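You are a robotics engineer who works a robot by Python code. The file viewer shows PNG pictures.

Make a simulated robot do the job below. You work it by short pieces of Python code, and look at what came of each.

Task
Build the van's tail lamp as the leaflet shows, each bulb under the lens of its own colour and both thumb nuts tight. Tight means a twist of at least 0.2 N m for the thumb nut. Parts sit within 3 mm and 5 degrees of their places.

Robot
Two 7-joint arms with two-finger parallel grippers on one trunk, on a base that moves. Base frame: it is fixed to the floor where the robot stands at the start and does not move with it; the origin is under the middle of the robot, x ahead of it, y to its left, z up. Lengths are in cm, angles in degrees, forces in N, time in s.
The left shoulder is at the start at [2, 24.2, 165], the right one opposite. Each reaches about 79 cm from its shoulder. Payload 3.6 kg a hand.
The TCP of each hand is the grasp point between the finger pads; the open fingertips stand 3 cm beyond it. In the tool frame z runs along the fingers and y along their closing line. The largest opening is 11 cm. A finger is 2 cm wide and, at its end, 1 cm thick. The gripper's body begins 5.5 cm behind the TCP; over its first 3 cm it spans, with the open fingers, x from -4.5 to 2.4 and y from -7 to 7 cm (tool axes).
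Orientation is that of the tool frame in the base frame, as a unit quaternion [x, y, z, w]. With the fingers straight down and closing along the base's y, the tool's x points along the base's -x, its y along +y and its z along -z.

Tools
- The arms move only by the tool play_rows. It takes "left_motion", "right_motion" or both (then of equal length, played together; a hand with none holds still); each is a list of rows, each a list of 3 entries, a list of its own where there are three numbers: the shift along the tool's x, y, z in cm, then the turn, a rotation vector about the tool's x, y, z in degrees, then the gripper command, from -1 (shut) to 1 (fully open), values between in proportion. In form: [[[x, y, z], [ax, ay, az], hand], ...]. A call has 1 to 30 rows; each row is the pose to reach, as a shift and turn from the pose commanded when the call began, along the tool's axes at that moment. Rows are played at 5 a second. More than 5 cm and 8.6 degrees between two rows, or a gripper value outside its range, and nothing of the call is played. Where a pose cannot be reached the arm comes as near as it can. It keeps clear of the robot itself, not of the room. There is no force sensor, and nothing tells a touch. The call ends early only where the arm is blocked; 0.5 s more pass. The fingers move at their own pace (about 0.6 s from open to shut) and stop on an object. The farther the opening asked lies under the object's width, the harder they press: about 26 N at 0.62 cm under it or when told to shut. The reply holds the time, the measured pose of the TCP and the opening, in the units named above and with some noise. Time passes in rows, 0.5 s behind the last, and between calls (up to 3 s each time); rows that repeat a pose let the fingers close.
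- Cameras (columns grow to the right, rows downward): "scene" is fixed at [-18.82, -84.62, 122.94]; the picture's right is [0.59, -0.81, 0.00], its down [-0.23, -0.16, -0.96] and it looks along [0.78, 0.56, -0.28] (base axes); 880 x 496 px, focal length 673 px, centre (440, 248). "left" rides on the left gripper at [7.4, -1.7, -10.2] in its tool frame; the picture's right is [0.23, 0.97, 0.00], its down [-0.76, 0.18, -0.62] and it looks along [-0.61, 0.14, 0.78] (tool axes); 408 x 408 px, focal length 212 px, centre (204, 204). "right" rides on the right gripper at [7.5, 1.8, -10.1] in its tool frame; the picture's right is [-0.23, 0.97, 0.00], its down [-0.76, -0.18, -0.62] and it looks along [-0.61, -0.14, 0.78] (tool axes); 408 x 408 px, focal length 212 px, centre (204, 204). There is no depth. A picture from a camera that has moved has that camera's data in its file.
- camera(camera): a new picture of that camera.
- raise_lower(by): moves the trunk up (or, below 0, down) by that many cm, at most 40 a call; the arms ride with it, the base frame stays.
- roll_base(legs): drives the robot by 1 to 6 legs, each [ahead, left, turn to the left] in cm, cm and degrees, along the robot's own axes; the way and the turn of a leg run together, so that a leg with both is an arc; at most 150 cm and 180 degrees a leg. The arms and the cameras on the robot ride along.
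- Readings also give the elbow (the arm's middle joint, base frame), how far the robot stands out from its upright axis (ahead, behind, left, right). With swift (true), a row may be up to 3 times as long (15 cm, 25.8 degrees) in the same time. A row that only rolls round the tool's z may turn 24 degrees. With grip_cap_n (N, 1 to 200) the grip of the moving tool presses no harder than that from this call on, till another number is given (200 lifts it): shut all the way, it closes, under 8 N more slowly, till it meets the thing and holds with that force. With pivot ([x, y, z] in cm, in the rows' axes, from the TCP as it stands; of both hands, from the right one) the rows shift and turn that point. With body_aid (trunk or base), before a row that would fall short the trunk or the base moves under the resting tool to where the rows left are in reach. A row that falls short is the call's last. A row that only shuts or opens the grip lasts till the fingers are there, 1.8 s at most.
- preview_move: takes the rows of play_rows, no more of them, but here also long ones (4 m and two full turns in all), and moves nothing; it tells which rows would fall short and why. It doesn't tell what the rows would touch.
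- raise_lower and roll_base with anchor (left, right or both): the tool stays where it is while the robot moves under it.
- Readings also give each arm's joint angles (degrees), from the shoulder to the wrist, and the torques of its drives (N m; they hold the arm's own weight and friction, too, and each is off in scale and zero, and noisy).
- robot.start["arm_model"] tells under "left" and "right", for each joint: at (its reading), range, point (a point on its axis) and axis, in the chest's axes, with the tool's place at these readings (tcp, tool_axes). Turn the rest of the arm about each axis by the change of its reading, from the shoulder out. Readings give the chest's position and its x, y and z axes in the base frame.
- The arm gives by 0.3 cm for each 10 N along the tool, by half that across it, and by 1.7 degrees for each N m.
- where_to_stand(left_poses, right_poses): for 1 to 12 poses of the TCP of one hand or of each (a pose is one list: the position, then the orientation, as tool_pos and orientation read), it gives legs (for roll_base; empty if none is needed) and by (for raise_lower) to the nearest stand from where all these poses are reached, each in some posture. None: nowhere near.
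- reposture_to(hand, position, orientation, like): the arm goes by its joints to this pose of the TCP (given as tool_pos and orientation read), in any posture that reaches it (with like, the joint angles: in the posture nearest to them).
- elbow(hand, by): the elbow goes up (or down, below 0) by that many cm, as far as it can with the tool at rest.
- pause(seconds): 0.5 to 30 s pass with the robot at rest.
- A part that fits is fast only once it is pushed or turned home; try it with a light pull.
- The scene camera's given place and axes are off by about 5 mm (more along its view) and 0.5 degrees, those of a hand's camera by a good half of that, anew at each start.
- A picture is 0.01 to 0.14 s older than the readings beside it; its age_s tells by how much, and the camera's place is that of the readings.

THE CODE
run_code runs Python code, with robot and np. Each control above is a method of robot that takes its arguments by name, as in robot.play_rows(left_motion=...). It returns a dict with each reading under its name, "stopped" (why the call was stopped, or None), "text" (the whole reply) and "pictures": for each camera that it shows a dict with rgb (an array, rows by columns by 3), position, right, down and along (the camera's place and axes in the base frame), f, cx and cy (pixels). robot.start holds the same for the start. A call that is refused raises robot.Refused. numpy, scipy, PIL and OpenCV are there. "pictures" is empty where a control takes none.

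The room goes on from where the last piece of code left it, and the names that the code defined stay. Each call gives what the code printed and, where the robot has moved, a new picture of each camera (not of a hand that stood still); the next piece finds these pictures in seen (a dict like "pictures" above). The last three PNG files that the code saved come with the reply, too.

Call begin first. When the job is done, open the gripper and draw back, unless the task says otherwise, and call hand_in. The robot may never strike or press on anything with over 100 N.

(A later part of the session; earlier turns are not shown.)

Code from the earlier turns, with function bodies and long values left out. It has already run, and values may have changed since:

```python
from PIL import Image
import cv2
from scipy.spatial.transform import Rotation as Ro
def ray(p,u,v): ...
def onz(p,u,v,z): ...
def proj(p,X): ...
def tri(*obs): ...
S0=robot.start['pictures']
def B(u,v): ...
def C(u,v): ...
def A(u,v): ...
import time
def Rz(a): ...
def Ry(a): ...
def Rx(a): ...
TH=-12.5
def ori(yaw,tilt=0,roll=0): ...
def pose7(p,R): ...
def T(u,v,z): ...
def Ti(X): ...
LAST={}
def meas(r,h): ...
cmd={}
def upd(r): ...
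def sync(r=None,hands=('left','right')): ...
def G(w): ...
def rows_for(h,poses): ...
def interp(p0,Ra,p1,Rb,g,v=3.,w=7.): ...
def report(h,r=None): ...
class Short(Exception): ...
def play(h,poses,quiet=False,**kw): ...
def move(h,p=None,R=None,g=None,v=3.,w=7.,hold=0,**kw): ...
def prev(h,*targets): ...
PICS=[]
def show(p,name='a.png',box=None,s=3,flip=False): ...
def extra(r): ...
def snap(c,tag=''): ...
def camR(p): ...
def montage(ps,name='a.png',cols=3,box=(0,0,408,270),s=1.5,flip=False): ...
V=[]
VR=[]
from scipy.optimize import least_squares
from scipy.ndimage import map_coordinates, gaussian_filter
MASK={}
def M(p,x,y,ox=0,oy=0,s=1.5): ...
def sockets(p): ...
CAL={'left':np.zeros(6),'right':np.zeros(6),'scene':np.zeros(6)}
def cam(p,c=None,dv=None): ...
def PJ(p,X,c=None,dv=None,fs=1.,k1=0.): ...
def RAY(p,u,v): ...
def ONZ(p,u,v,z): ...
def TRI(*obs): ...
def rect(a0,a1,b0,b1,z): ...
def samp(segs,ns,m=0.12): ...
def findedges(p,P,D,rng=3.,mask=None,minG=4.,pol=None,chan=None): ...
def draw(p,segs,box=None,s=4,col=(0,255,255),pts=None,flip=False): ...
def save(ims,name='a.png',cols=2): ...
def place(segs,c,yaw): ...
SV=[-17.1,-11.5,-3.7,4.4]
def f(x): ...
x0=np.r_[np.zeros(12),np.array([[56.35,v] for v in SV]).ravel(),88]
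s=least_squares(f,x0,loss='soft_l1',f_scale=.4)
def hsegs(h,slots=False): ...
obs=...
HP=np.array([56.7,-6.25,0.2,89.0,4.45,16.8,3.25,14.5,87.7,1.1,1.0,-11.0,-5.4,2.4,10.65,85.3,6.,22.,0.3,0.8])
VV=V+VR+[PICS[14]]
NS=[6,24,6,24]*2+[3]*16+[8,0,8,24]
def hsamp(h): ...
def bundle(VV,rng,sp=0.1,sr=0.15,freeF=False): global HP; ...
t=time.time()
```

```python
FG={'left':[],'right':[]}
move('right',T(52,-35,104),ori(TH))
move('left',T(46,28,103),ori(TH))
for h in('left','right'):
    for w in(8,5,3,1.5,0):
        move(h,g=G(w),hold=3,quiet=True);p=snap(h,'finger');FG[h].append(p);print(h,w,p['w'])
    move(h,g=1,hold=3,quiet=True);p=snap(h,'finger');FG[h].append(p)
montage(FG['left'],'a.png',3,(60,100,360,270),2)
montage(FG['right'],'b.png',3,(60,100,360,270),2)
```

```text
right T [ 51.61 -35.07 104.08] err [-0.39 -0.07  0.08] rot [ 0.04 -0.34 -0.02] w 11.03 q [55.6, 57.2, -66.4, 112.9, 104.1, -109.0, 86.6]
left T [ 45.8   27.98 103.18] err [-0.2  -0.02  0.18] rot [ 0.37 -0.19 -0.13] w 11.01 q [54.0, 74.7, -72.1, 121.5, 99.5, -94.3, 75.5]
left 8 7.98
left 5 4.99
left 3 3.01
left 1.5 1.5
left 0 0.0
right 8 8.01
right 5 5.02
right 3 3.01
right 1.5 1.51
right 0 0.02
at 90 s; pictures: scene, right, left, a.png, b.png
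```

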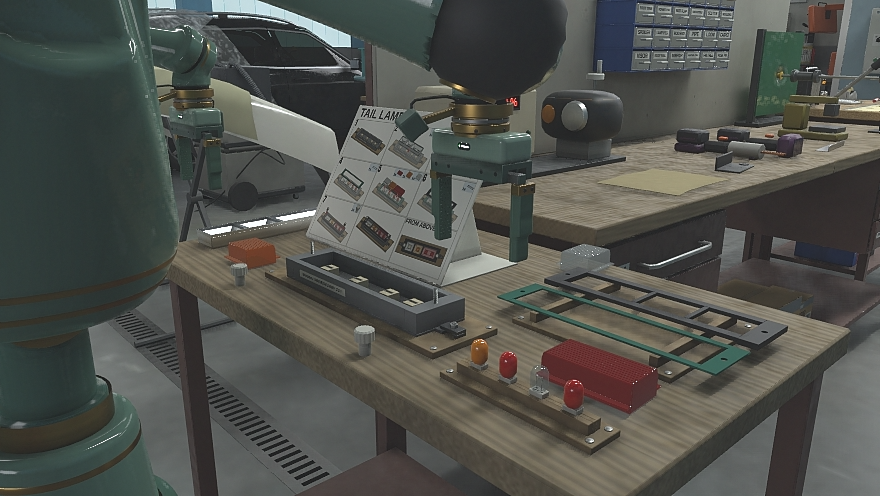

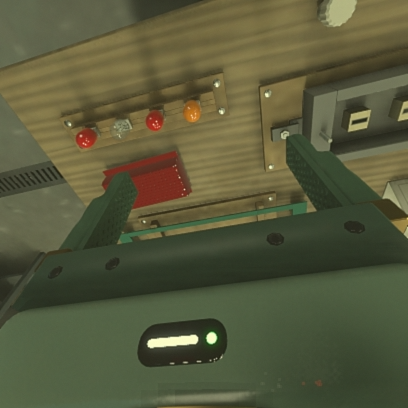

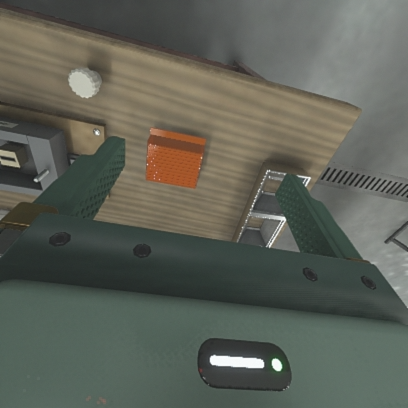

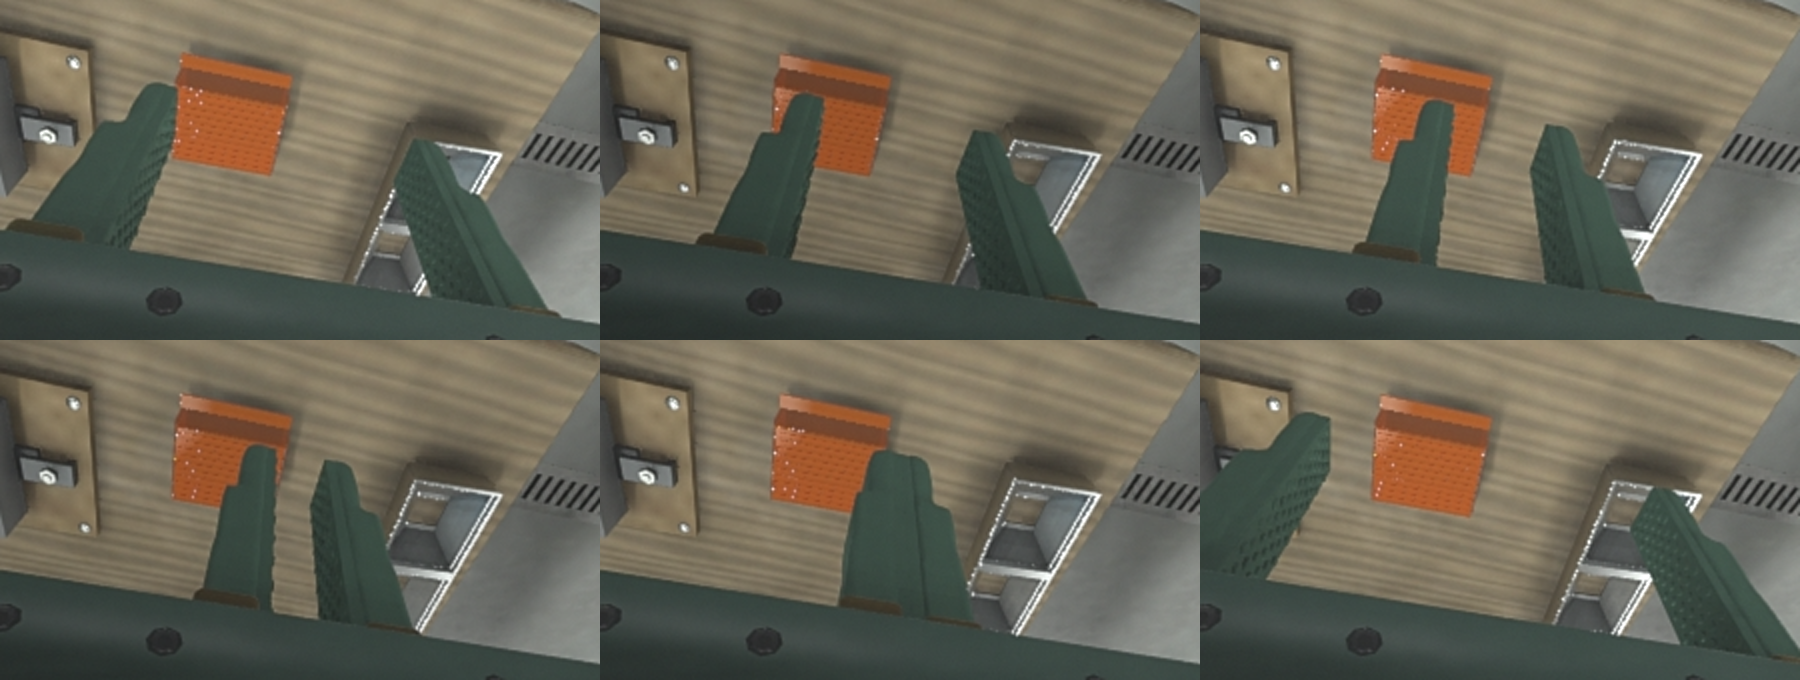

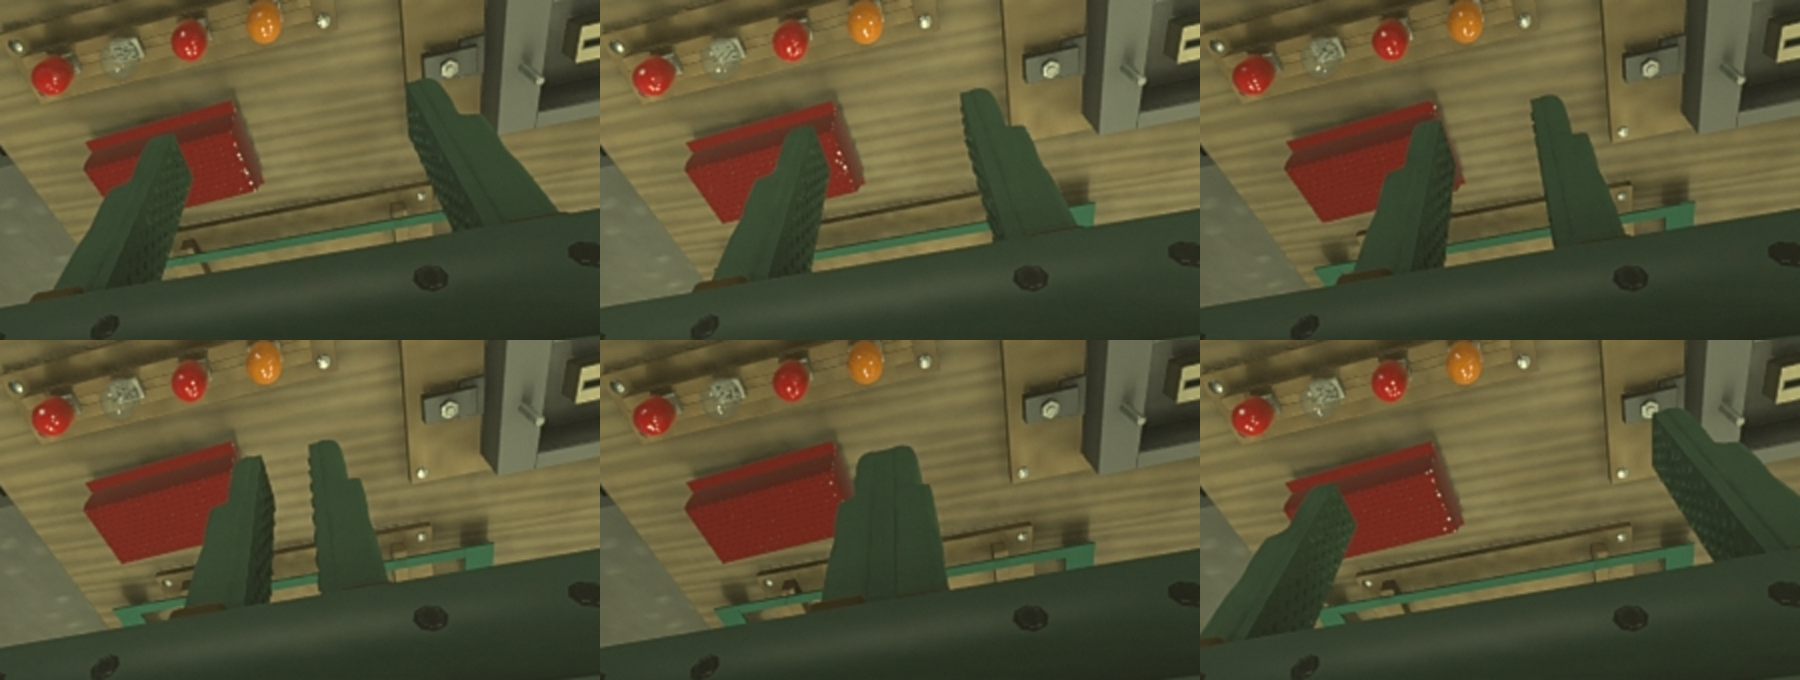

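```python
def orth(R):
    U,_,Vt=np.linalg.svd(R);return U@Vt
GM={}
for h in('left','right'):
    ps=[p for p in PICS if p['cam']==h and p['tag']!='finger']
    Rm=orth(sum(p['tool'][1].T@camR(p) for p in ps))
    ms=np.array([p['tool'][1].T@(p['position']-p['tool'][0]) for p in ps])
    A=np.vstack([np.hstack([p['tool'][1],np.eye(3)[:,:2]]) for p in ps]);b=np.concatenate([p['position']-p['tool'][0] for p in ps])
    print(h,ms.mean(0),ms.std(0),np.linalg.lstsq(A,b,rcond=None)[0],Rm.T.round(4).tolist())
    GM[h]=(ms.mean(0),Rm)
RT=Rz(-TH)
def toolpose(p):
    if 'tp' not in p:
        m,Rm=GM[p['cam']];R=orth(camR(p))@Rm.T
        pos=0.5*(p['tool'][0]+p['position']-R@m)
        p['tp']=(RT@pos,RT@R)
    return p['tp']
def cam(p,c=None,dv=None):
    c=CAL[p['cam']] if c is None else c
    if dv is None: dv=p.get('dv',np.zeros(6))
    if p['cam']=='scene':
        R=RT@orth(camR(p));return RT@p['position']+c[:3],R@Ro.from_rotvec(c[3:6],degrees=True).as_matrix()
    t,Rt=toolpose(p);m,Rm=GM[p['cam']]
    if dv[3:].any(): Rt=Ro.from_rotvec(dv[3:],degrees=True).as_matrix()@Rt
    return t+dv[:3]+Rt@(m+c[:3]),Rt@Rm@Ro.from_rotvec(c[3:6],degrees=True).as_matrix()
for h in('left','right'): CAL[h][:3]=GM[h][1]@CAL[h][:3]
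VV=V+VR+[PICS[14],FG['right'][-1],FG['left'][-1]]
for p in VV: p['dv']=np.zeros(6)
for rng in(3,2): bundle(VV,rng,0.05,0.01)
for p in VV:
    print(p['i'],p['dv'],toolpose(p)[0]+p['dv'][:3]-Ti(p['cmd'][0]))
def fingers(w,zt=3.):
    S=[]
    for sg in(-1,1):
        y=sg*w/2;y2=sg*(w/2+1)
        S+=[((1,y,zt),(-1,y,zt)),((1,y,zt),(1,y,-4)),((-1,y,zt),(-1,y,-4)),((1,y,zt),(1,y2,zt)),((1,y2,zt),(1,y2,1))]
    return S
def intool(p,segs):
    t,R=toolpose(p);t=t+p.get('dv',np.zeros(6))[:3];return [(t+R@np.array(a,float),t+R@np.array(b,float)) for a,b in segs]
save([draw(p,intool(p,fingers(p['w'])),(80,120,330,250),4) for p in(FG['left'][5],FG['left'][1],FG['right'][5],FG['right'][1],FG['left'][4],FG['right'][4])])
```

```text
left [  7.34  -1.83 -10.12] [0.1  0.11 0.08] [  7.4   -1.83 -10.14   0.07  -0.04] [[0.2282, 0.9736, 0.0001], [-0.7614, 0.1785, -0.6232], [-0.6068, 0.1421, 0.782]]
right [  7.54   1.74 -10.04] [0.08 0.09 0.1 ] [  7.52   1.74 -10.04  -0.03  -0.01] [[-0.2272, 0.9739, -0.0005], [-0.7613, -0.1779, -0.6235], [-0.6073, -0.1413, 0.7818]]
n 2751 med 0.12696669087777016 HP [ 56.59  -6.2    0.31  89.26   4.48  16.96   3.37  14.6   88.03   1.11   1.1  -11.    -5.4    2.38  10.57  85.83   5.99  21.94   0.3    0.8 ] 
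 {'left': array([-0.21, -0.19,  0.15, -0.21,  0.19,  0.09]), 'right': array([-0.29, -0.18, -0.29, -0.05, -0.18,  0.  ]), 'scene': array([0., 0., 0., 0., 0., 0.])} [-0.  0.]
n 2751 med 0.12642564420100083 HP [ 56.59  -6.2    0.31  89.26   4.48  16.96   3.37  14.6   88.03   1.11   1.1  -11.    -5.4    2.38  10.57  85.82   5.99  21.94   0.3    0.8 ] 
 {'left': array([-0.21, -0.19,  0.16, -0.21,  0.2 ,  0.1 ]), 'right': array([-0.29, -0.18, -0.28, -0.04, -0.17,  0.  ]), 'scene': array([0., 0., 0., 0., 0., 0.])} [0. 0.]
5 [-0.04  0.07 -0.05  0.    0.   -0.  ] [-0.2  -0.15  0.16]
6 [-0.04 -0.01  0.    0.    0.   -0.  ] [-0.17 -0.07  0.16]
7 [-0.05  0.02 -0.01 -0.    0.    0.  ] [-0.14 -0.14  0.19]
8 [-0.05 -0.02  0.02 -0.    0.    0.  ] [-0.11 -0.08  0.15]
9 [ 0.03 -0.02  0.   -0.   -0.    0.  ] [-0.17 -0.04  0.16]
10 [ 0.04 -0.03 -0.   -0.   -0.    0.  ] [-0.16  0.01  0.17]
11 [-0.05  0.04 -0.   -0.    0.    0.  ] [-0.23 -0.04  0.19]
12 [ 0.03  0.01  0.06 -0.   -0.    0.  ] [-0.22 -0.05  0.2 ]
13 [-0.03  0.03 -0.02  0.    0.   -0.  ] [-0.23 -0.01  0.16]
16 [-0.03  0.02 -0.03 -0.    0.    0.  ] [-0.38 -0.01  0.09]
17 [ 0.01  0.02 -0.03  0.   -0.   -0.  ] [-0.34  0.05  0.14]
18 [ 0.07  0.01  0.08 -0.   -0.    0.  ] [-0.37  0.01  0.08]
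19 [ 0.03 -0.03  0.03  0.   -0.   -0.  ] [-0.43 -0.01  0.07]
20 [-0.08 -0.03 -0.   -0.    0.    0.  ] [-0.38 -0.13  0.08]
21 [-0.03 -0.06  0.02 -0.    0.   -0.  ] [-0.4  -0.03  0.06]
22 [ 0.06 -0.08 -0.03 -0.   -0.    0.  ] [-0.3  -0.05  0.07]
23 [-0.02 -0.   -0.01  0.   -0.   -0.  ] [-0.3  -0.    0.12]
24 [ 0.03  0.05 -0.02  0.   -0.   -0.  ] [-0.31 -0.07  0.12]
25 [ 0.01  0.02  0.   -0.   -0.    0.  ] [-0.44  0.07  0.11]
14 [ 0.02  0.01 -0.03  0.   -0.    0.  ] [-0.22 -0.02  0.21]
37 [ 0.08 -0.02  0.   -0.   -0.   -0.  ] [-0.29 -0.05  0.06]
31 [ 0.03 -0.01  0.02 -0.   -0.    0.  ] [-0.18 -0.08  0.1 ]
at 90 s; pictures: a.png
```

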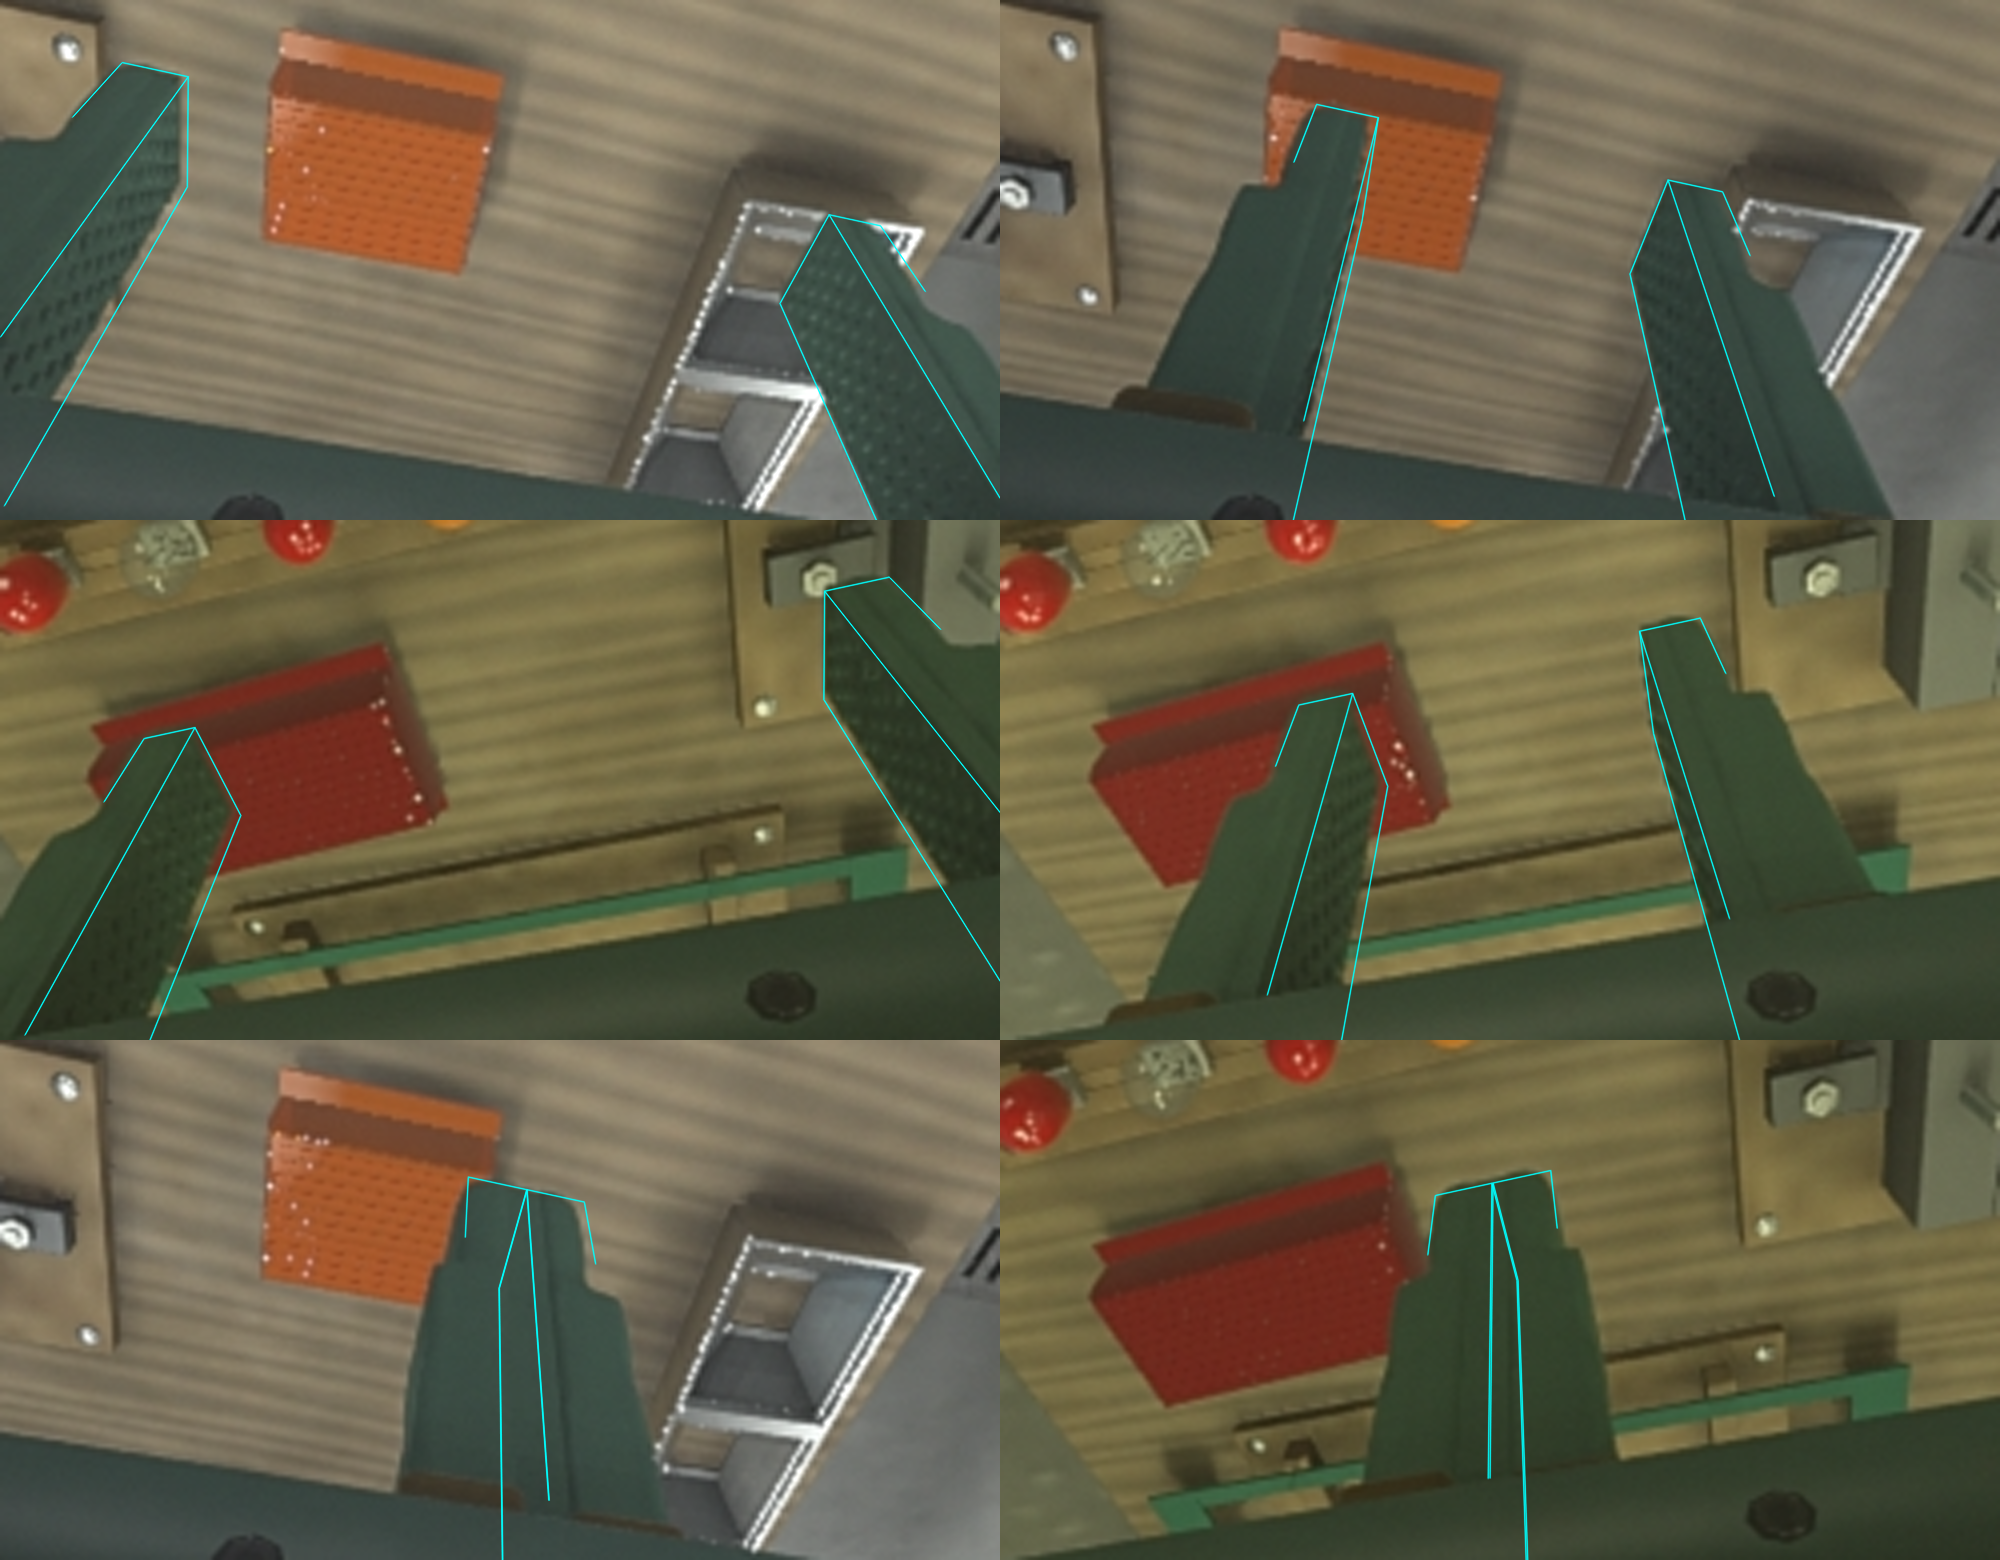

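```python
def fixcmd(h,ps):
    # shift my notion of the commanded pose by the mean (actual - commanded) of free-air pictures
    dp=np.mean([toolpose(p)[0]+p.get('dv',np.zeros(6))[:3]-Ti(p['cmd'][0]) for p in ps],0)
    dr=np.mean([Ro.from_matrix(toolpose(p)[1]@(RT@p['cmd'][1]).T).as_rotvec(degrees=True) for p in ps],0)
    print(h,'fix',dp,dr)
    cmd[h]=(cmd[h][0]+RT.T@dp,RT.T@Ro.from_rotvec(dr,degrees=True).as_matrix()@RT@cmd[h][1])
fixcmd('left',V+[PICS[14],PICS[31]]);fixcmd('right',VR+[PICS[37]])
SC=dict(S0['scene']);SC['cam']='scene'
def hbox():
    u0,v0,yaw,zt,ow,ol,iw,il,zs,sw,sl,s1,s2,s3,s4,zb,bw,bl,tw,tl=HP
    S=rect(-ow,ow,-ol,ol,zt)+rect(-iw,iw,-il,il,zt)+[((-ow,-ol,zt),(-ow,-ol,zb)),((-ow,ol,zt),(-ow,ol,zb)),((ow,-ol,zt),(ow,-ol,zb)),((-bw,-bl,zb),(-bw,bl,zb)),((-bw,-bl,zb),(bw,-bl,zb))]
    return place(S,np.array([u0,v0,0]),yaw)
S=hbox()
cor=[(S[0][0],C(1183,620)),(S[1][0],C(1425,541)),(S[2][0],C(765,290)),(S[3][0],C(530,338)),(S[11][0],C(1265,820)),(S[11][1],C(425,410)),(S[12][1],C(1587,692))]
# bulbs etc. from hand views
XB=[]
s=least_squares(lambda c:np.r_[np.concatenate([PJ(SC,X,c)-uv for X,uv in cor])/.4,c/.5],np.zeros(6));print(s.x,s.fun*.4)
CAL['scene']=s.x
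save(draw(SC,hbox(),(250,220,520,370),6),'b.png')
RV=[]
for (u,v,z,yaw) in [(58,43,99,0),(68,43,99,0),(66,42,100,-45),(64,43,100,-85),(62,42,100,45)]:
    try:
        move('left',T(u,v,z),ori(TH+yaw),hold=3);RV.append(snap('left','refl'))
    except Short: pass
montage(RV)
```

```text
left fix [-0.18 -0.06  0.17] [-0.05  0.   -0.09]
right fix [-0.36 -0.02  0.09] [-0.1  -0.06  0.06]
[-0.27 -0.41 -0.31 -0.23 -0.09 -0.04] [-0.3   0.31  0.3   0.09 -1.25 -0.32  0.47  0.09 -0.28 -0.39  0.5   0.04  0.53  0.19 -0.22 -0.33 -0.25 -0.19 -0.07 -0.04]
left T [58.07 42.92 98.87] err [ 0.07 -0.08 -0.13] rot [-0.01  0.11 -0.24] w 11.01 q [56.0, 61.4, -66.2, 69.8, 104.0, -90.9, 33.3]
!! None ['left hand out of reach, approached as far as the arm can: row 4 (row 4: the arm is stretched; short by 0.7 cm and 0.0 degrees)']
left T [67.24 43.21 98.94] err [-0.76  0.21 -0.06] rot [ 0.1   0.13 -0.13] w 11.01 q [72.8, 28.7, -61.7, 7.5, 95.9, -89.9, 3.6]
left T [ 65.97  41.72 100.11] err [-0.03 -0.28  0.11] rot [ 0.11 -0.03  0.37] w 11.01 q [65.8, 43.3, -63.6, 41.5, 101.0, -96.5, -20.2]
left T [ 63.98  42.73 100.05] err [-0.02 -0.27  0.05] rot [-0.07 -0.09 -0.12] w 11.01 q [61.8, 48.3, -60.2, 49.7, 100.9, -97.8, -57.7]
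left T [62.03 41.79 99.99] err [ 0.03 -0.21 -0.01] rot [-0.09 -0.31  0.02] w 11.01 q [63.1, 54.7, -69.6, 60.8, 105.4, -93.3, 77.5]
at 102 s; pictures: scene, left, b.png, a.png
```

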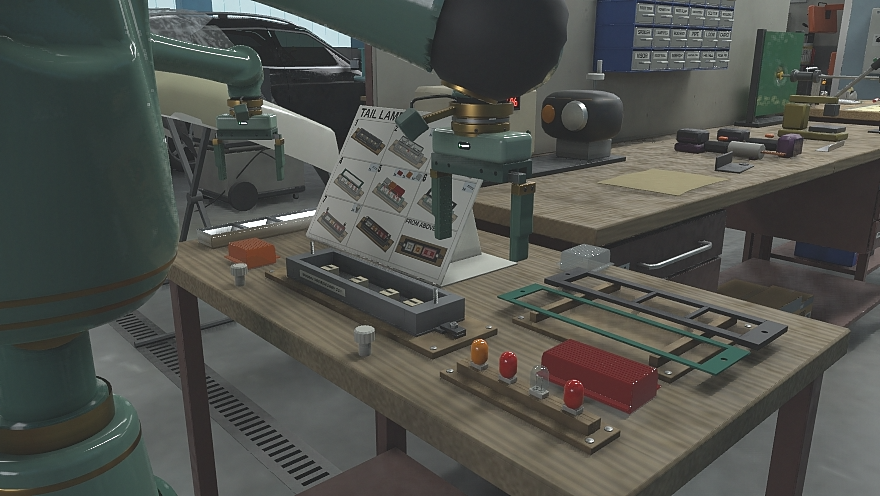

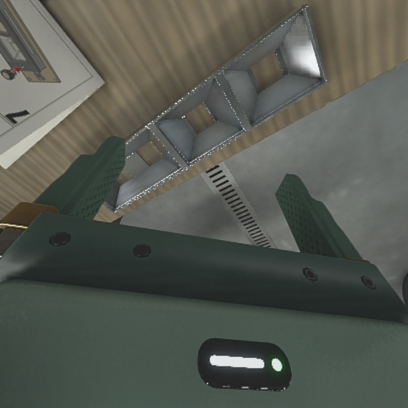

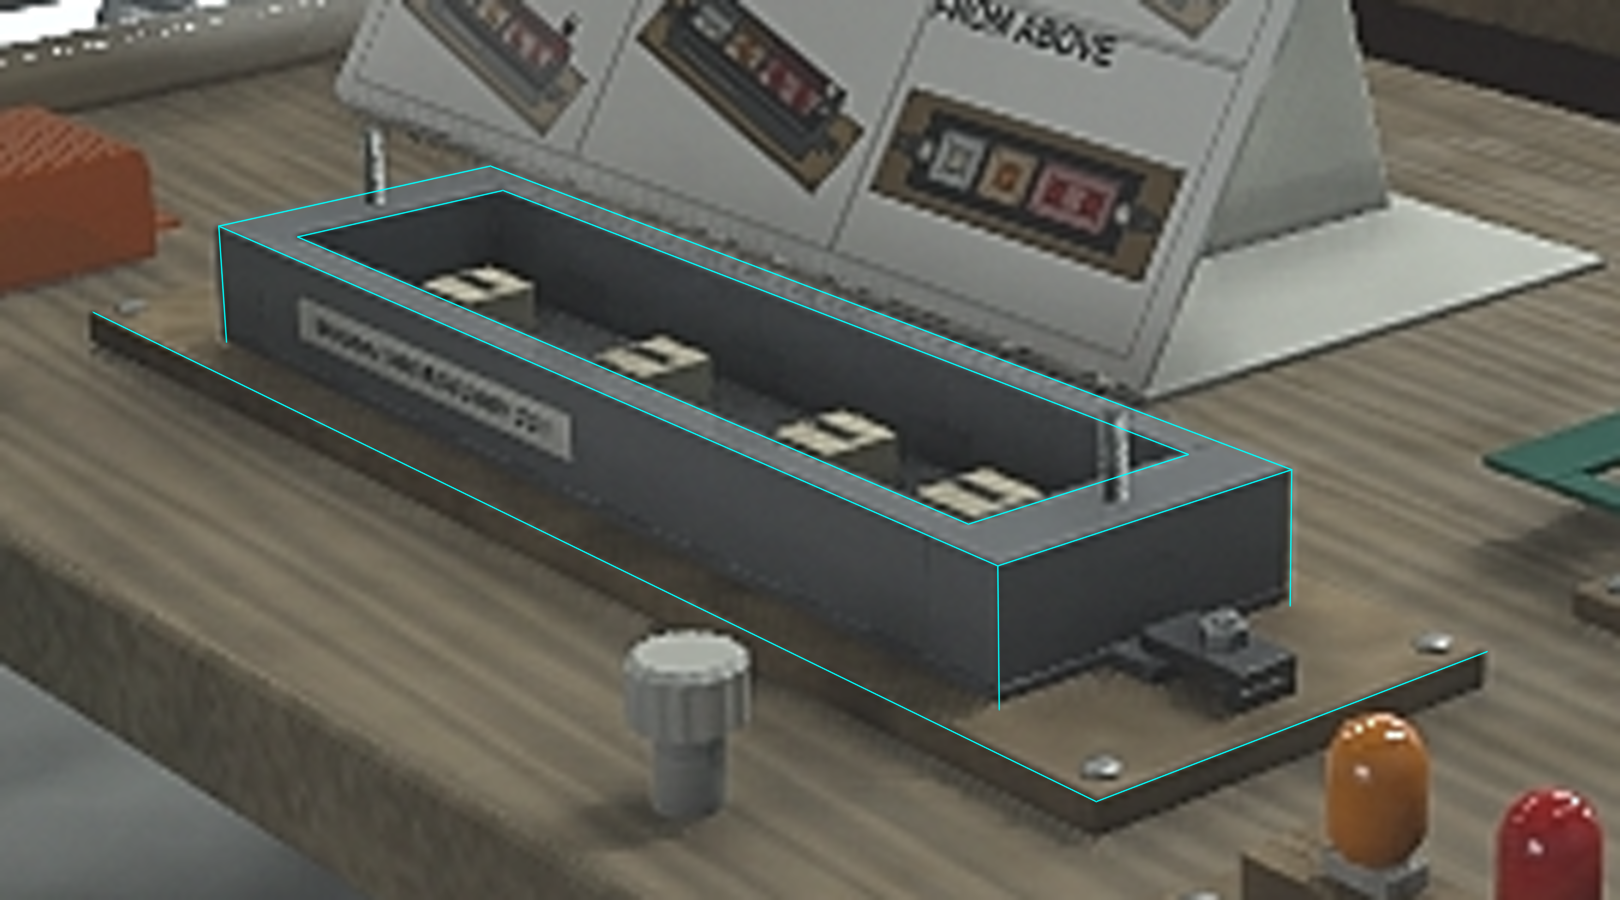

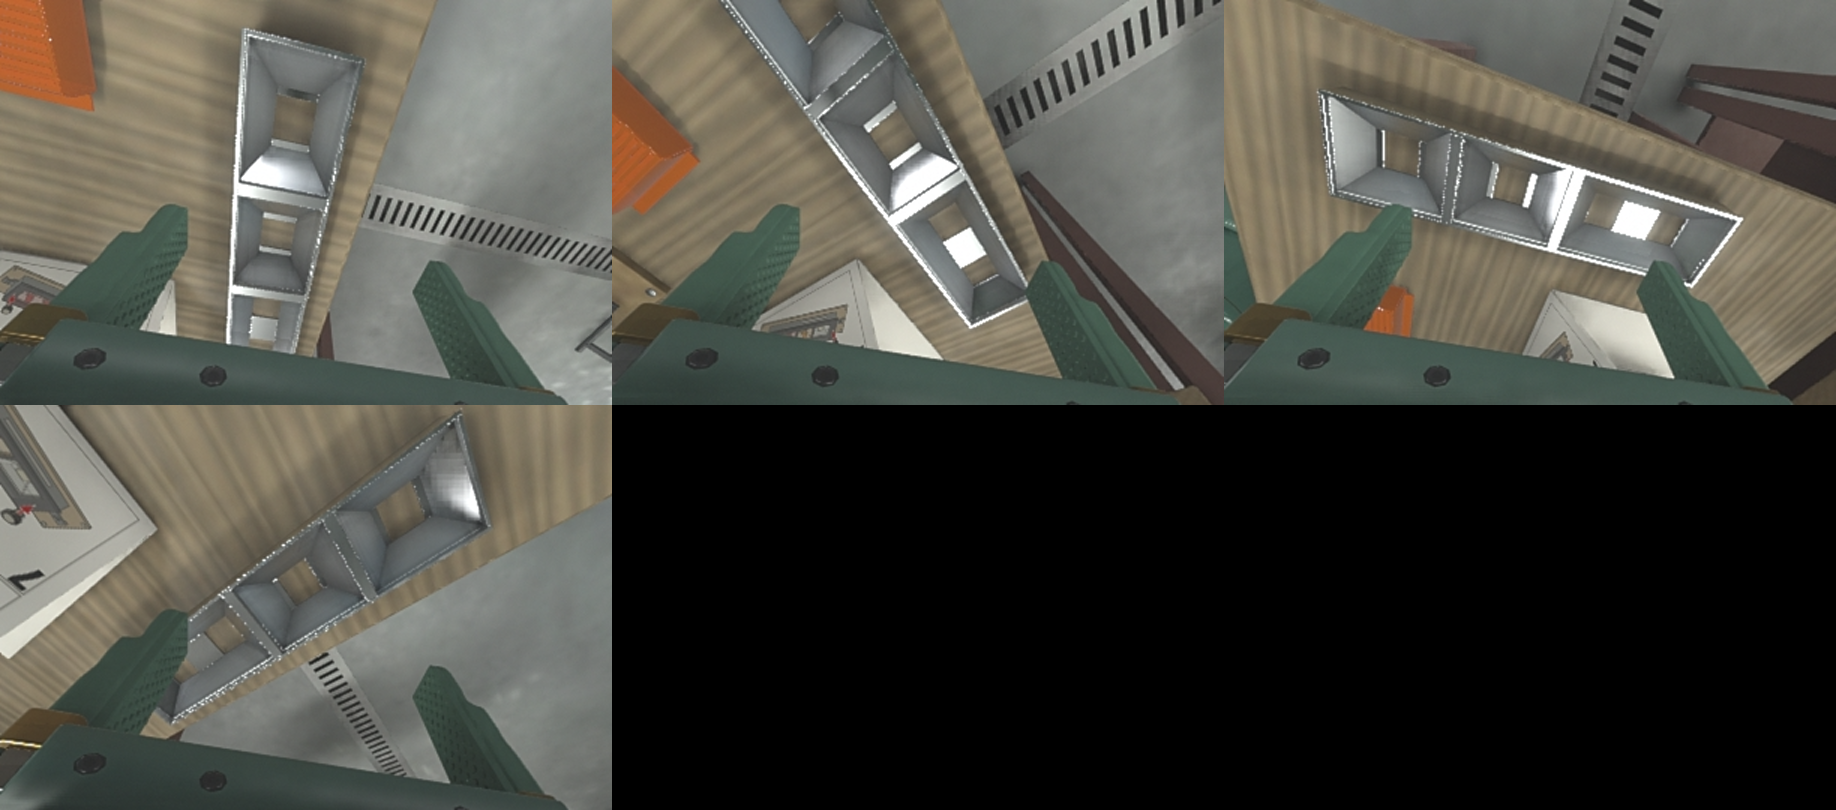

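```python
for obs in [[M(RV[0],243,29),M(RV[2],1334,197,1224),M(RV[3],458,414,0,405),(SC,)+C(160,228)],
            [M(RV[0],365,60),M(RV[2],1319,91,1224),M(RV[3],489,525,0,405),(SC,)+C(88,203)],
            [M(RV[1],971,327,612),M(RV[2],1691,286,1224),(PICS[15],157.5,225)],
            [M(RV[1],1030,297,612),M(RV[2],1743,218,1224),M(RV[3],174,723,0,405),(PICS[15],191,227.5)]]:
    X,e=TRI(*obs);print(X,e)
def along_z(p,uv,X):
    s=least_squares(lambda z:PJ(p,[X[0],X[1],z[0]])-uv,[X[2]]);return s.x[0],s.fun
S=hbox()
print('board bottom',along_z(SC,(250+1096/6,220+833/6),S[11][0]))
print('housing bottom',along_z(SC,(250+999/6,220+693/6),S[0][0]))
u0,v0,yaw=HP[:3]
def H2T(a,b,z): return Rz(HP[2])@np.array([a,b,0.])+[HP[0],HP[1],z]
print('stud top R',along_z(SC,(250+1117/6,220+412/6),H2T(0,-15.8,91)),'base',ONZ(SC,250+1115/6,220+500/6,89.26))
print('stud top L',along_z(SC,(250+374/6,220+130/6),H2T(0,15.8,91)),'base',ONZ(SC,250+375/6,220+204/6,89.26))
print(TRI(M(VR[4],894,448,612,405),M(VR[5],1458,533,1224,405),M(VR[6],241,1015,0,810),M(V[0],68,191),(SC,250+1117/6,220+412/6)))
print(TRI(M(V[4],1016,503,612,405),M(V[5],1632,601,1224,405),M(V[0],551,191),(SC,250+374/6,220+130/6)))
```

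```text
[50.87 37.88 87.76] [ 0.65  1.2  -0.7  -1.    1.14 -2.36  0.67 -0.04]
[50.51 44.13 87.59] [-0.52 -1.42  1.72  0.26  1.9   0.32  0.45  0.  ]
[79.75 38.93 87.68] [-0.07  0.16  0.51  0.6   0.36 -0.55]
[79.31 45.22 87.62] [ 2.11 -0.72 -3.15  0.74 -1.63 -0.05  0.34  0.33]
board bottom (np.float64(85.09479102256046), array([ 0.06, -0.  ]))
housing bottom (np.float64(86.22870807538105), array([ 0.02, -0.  ]))
stud top R (np.float64(91.45412552755033), array([-0.28,  0.  ])) base [ 56.77 -21.88  89.26]
stud top L (np.float64(91.45188364360405), array([ 0.25, -0.01])) base [56.41  9.69 89.26]
(array([ 56.63, -21.99,  91.38]), array([-1.13, -0.1 ,  0.63,  0.13,  0.45, -0.18, -1.43,  0.76, -0.56,  0.58]))
(array([56.43,  9.53, 91.45]), array([-0.28,  0.22, -0.02,  0.34,  0.68, -0.17,  0.06,  0.17]))
at 102 s; pictures: none, as the robot has not moved
```

```python
def fitmodel(fn,x0,views,ns,rngs=(3,2,1.5),prior=None,fixed=(),minG=4,masks=None,usedv=False,verbose=True,sel=None,chan=None):
    x=np.array(x0,float);free=[i for i in range(len(x)) if i not in fixed];xs=x.copy()
    def sm(x):
        S=fn(x);return samp([s for s,n in zip(S,ns) if n],[n for n in ns if n])
    for rng in rngs:
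        P,D=sm(x);E=[]
        for i,p in enumerate(views):
            ok,q,n=findedges(p,P,D,rng,minG=minG,mask=None if masks is None else masks[i],chan=chan)
            if sel is not None: ok&=sel(p,P,D)
            E.append((ok,q[ok],n[ok]))
        def f(y):
            xx=x.copy();xx[free]=y[:len(free)];P,_=sm(xx);res=[]
            dvs=y[len(free):].reshape(-1,3)
            for i,(p,(ok,q,n)) in enumerate(zip(views,E)):
                dv=p.get('dv',np.zeros(6))+(np.r_[dvs[i],0,0,0] if usedv else 0)
                res.append(((PJ(p,P[ok],None,dv)-q)*n).sum(1))
            e=np.concatenate(res)/0.5;e=np.sign(e)*np.sqrt(np.log1p(e**2))
            pr=[] if prior is None else (xx-xs)/np.array(prior)
            return np.r_[e,pr,dvs.ravel()/0.04]
        s=least_squares(f,np.r_[x[free],np.zeros(3*len(views) if usedv else 0)]);x[free]=s.x[:len(free)]
    ne=sum(e[0].sum() for e in E)
    if verbose: print('fit',x,'n',ne,'med px %.2f'%(np.median(np.abs(s.fun[:ne]))*.5))
    fitmodel.E=E
    return x
def refl(x):
    u,v,yaw,z,L,W=x
    return place(rect(-L,L,-W,W,z),np.array([u,v,0]),yaw)
RX=fitmodel(refl,[65.1,41.55,2.1,87.66,14.45,3.17],RV+[PICS[15],PICS[14]],[24,6,24,6],usedv=True)
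save([draw(p,refl(RX),s=2.4) for p in RV])
save(draw(SC,refl(RX),(190,200,330,260),10),'b.png')
```

```text
fit [65.   41.57  2.16 87.73 14.38  3.27] n 275 med px 0.15
at 102 s; pictures: a.png, b.png
```

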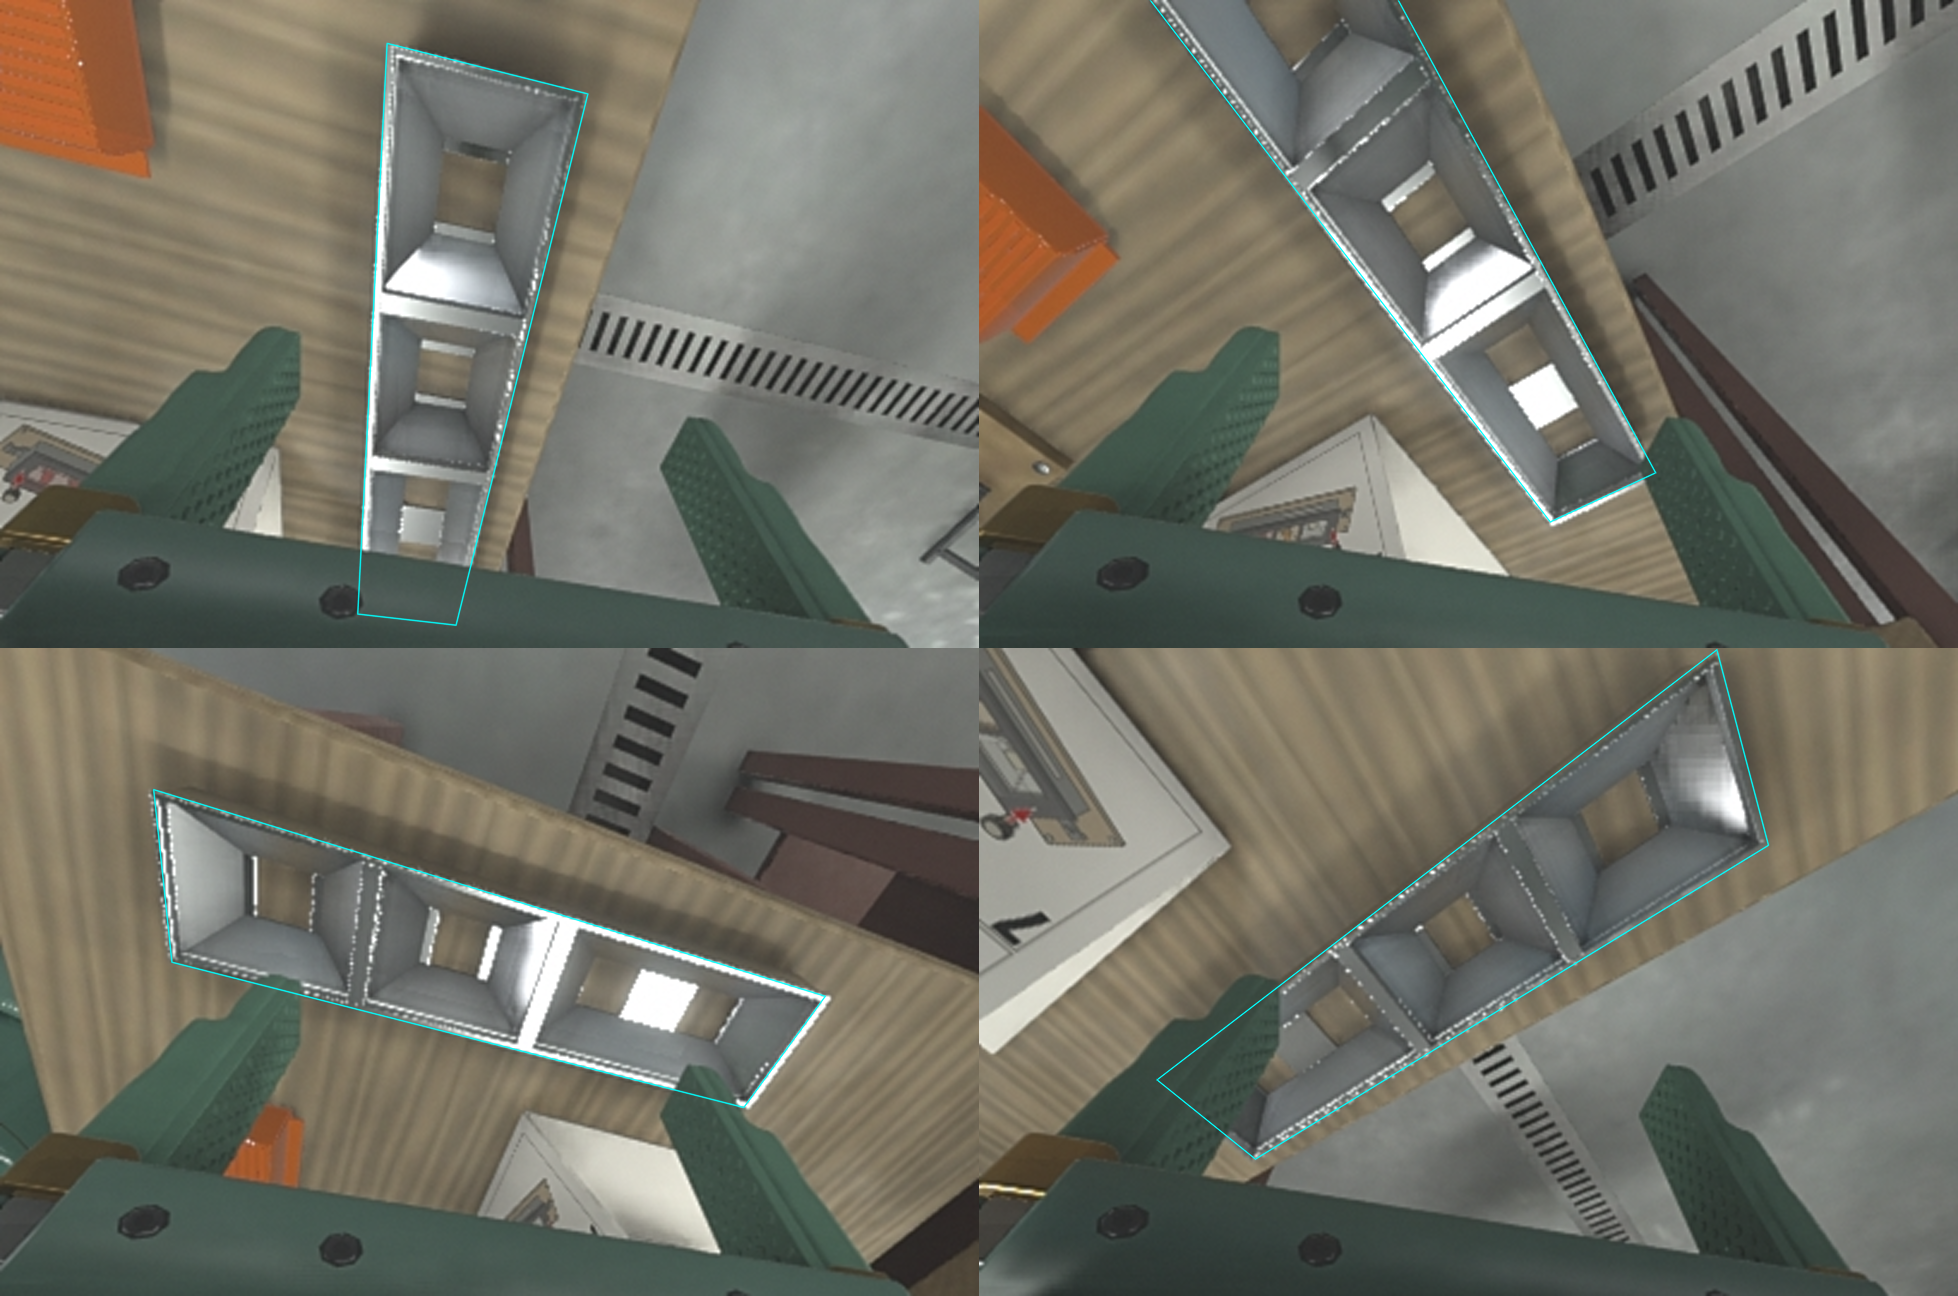

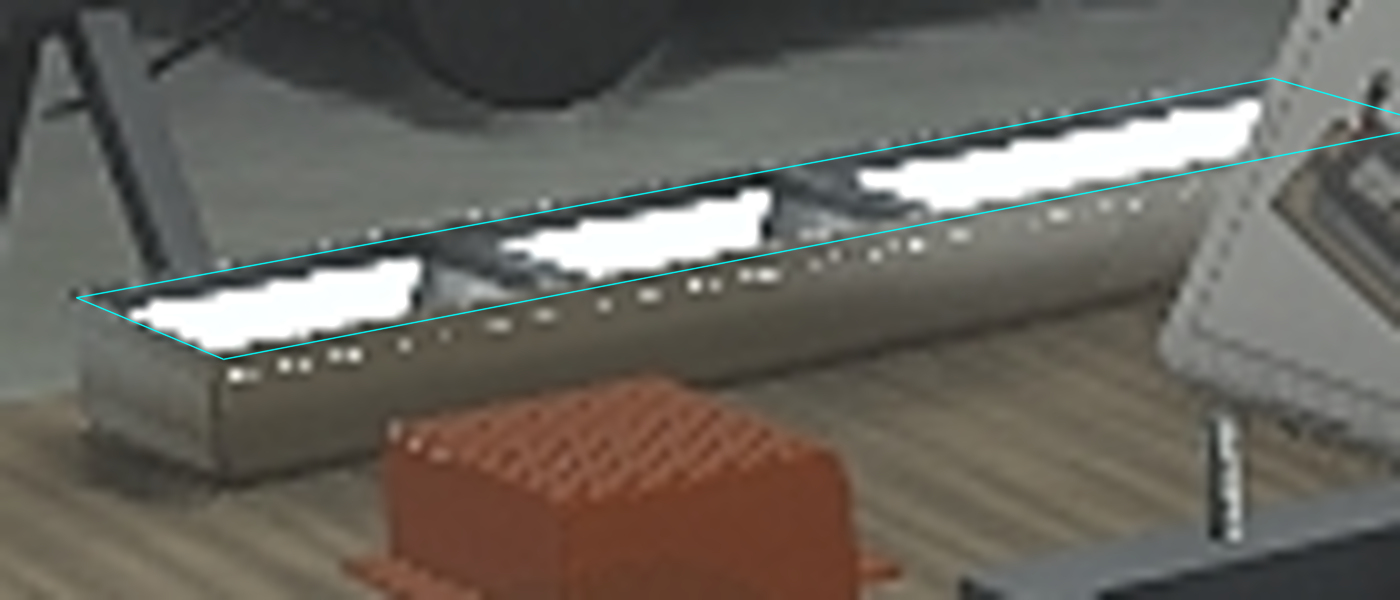

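```python
ERR={'left':[],'right':[]}
def sync(r=None,hands=('left','right')):
    r=r or LAST
    for h in hands: cmd[h]=meas(r,h);ERR[h].clear()
def cur(h): return RT@cmd[h][0],RT@cmd[h][1]
def go(h,pos=None,yaw=None,tilt=0,roll=0,w=None,v=3.,rs=7.,hold=2,free=True,R=None,tag='',say=True,**kw):
    if R is None: R=cmd[h][1] if yaw is None else ori(TH+yaw,tilt,roll)
    else: R=RT.T@R
    move(h,None if pos is None else T(*pos),R,None if w is None else G(w),v,rs,hold,quiet=True,**kw)
    p=snap(h,tag);t,Rt=toolpose(p);pc,Rc=cur(h)
    e=np.r_[t-pc,Ro.from_matrix(Rt@Rc.T).as_rotvec(degrees=True)];p['err']=e
    if free: ERR[h].append(e)
    if say: print(h,p['i'],'at',t,'err',e,'w',p['w'],'q',p['q'])
    return p
def fix(h,n=6):
    if not ERR[h]: return
    e=np.mean(ERR[h][-n:],0)
    cmd[h]=(cmd[h][0]+RT.T@e[:3],RT.T@Ro.from_rotvec(e[3:],degrees=True).as_matrix()@RT@cmd[h][1])
    ERR[h][:]=[x-e for x in ERR[h]];print('fix',h,e)
def trunk(by):
    r=upd(robot.raise_lower(by=by));print(extra(r),r['stopped'],'chest',Ti(r['chest position']),r['trunk travel left (down, up)']);sync(r)
    for h in('left','right'): print(h,Ti(r[h+'_tool_pos']),r[h+'_joint angles'],Ti(r[h+'_elbow']))
go('left',(54,36,108),0)
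go('right',(50,-40,110),0)
trunk(-9)
go('left',(58,40,100),2)
go('left',(62,41,98),2)
p=go('left',(65,41.57,96),2.16);fix('left')
print(Ti(LAST['left_elbow']))
prev('left',(T(65,41.57,89.5),ori(TH+2)),(T(65,41.57,99),ori(TH+2)),(T(54,36,99),ori(TH+2)),(T(54,22,99),ori(TH-88)),(T(56.6,-6.2,99),ori(TH-90)),(T(56.6,-6.2,91),ori(TH-90)))
print('leaflet corner',ONZ(RV[3],157/1.5,(530-405)/1.5,85.05),ONZ(RV[1],(859-612)/1.5,260/1.5,85.05))
```

```text
left 42 at [ 54.08  35.76 108.01] err [ 0.08 -0.24  0.01  0.07 -0.5   0.  ] w 11.01 q [63.0, 71.8, -67.3, 99.6, 112.5, -103.5, 58.8]
right 43 at [ 49.98 -39.99 110.02] err [-0.02  0.01  0.02 -0.26 -0.07  0.01] w 10.99 q [61.1, 68.1, -63.6, 118.2, 115.7, -113.2, 84.3]
[] None chest [ 15.2   -6.97 125.96] [-37.0, 39.3]
left [53.91 35.76 99.24] [58.0, 73.4, -59.2, 103.1, 112.6, -105.7, 60.7] [ 26.94  46.01 120.09]
right [ 50.08 -39.97 101.09] [64.9, 70.7, -66.3, 121.6, 114.8, -110.6, 84.6] [ 28.92 -59.83 120.61]
left 44 at [58.18 39.98 99.87] err [ 0.18 -0.02 -0.13  0.19  0.07 -0.15] w 11.01 q [61.6, 68.2, -57.7, 87.8, 113.4, -109.8, 53.5]
left 45 at [62.22 40.99 97.88] err [ 0.22 -0.01 -0.12  0.13  0.05 -0.19] w 11.01 q [63.5, 59.6, -57.3, 73.4, 109.1, -109.6, 46.6]
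left 46 at [65.08 41.51 95.72] err [ 0.08 -0.06 -0.28  0.17  0.01 -0.28] w 11.01 q [65.1, 52.4, -56.9, 60.6, 104.4, -107.3, 39.4]
fix left [ 0.16 -0.03 -0.18  0.16  0.04 -0.21]
[ 36.49  40.45 116.6 ]
every row is in reach
leaflet corner [69.31 33.3  85.05] [69.35 33.16 85.05]
at 109 s; pictures: scene, right, left
```

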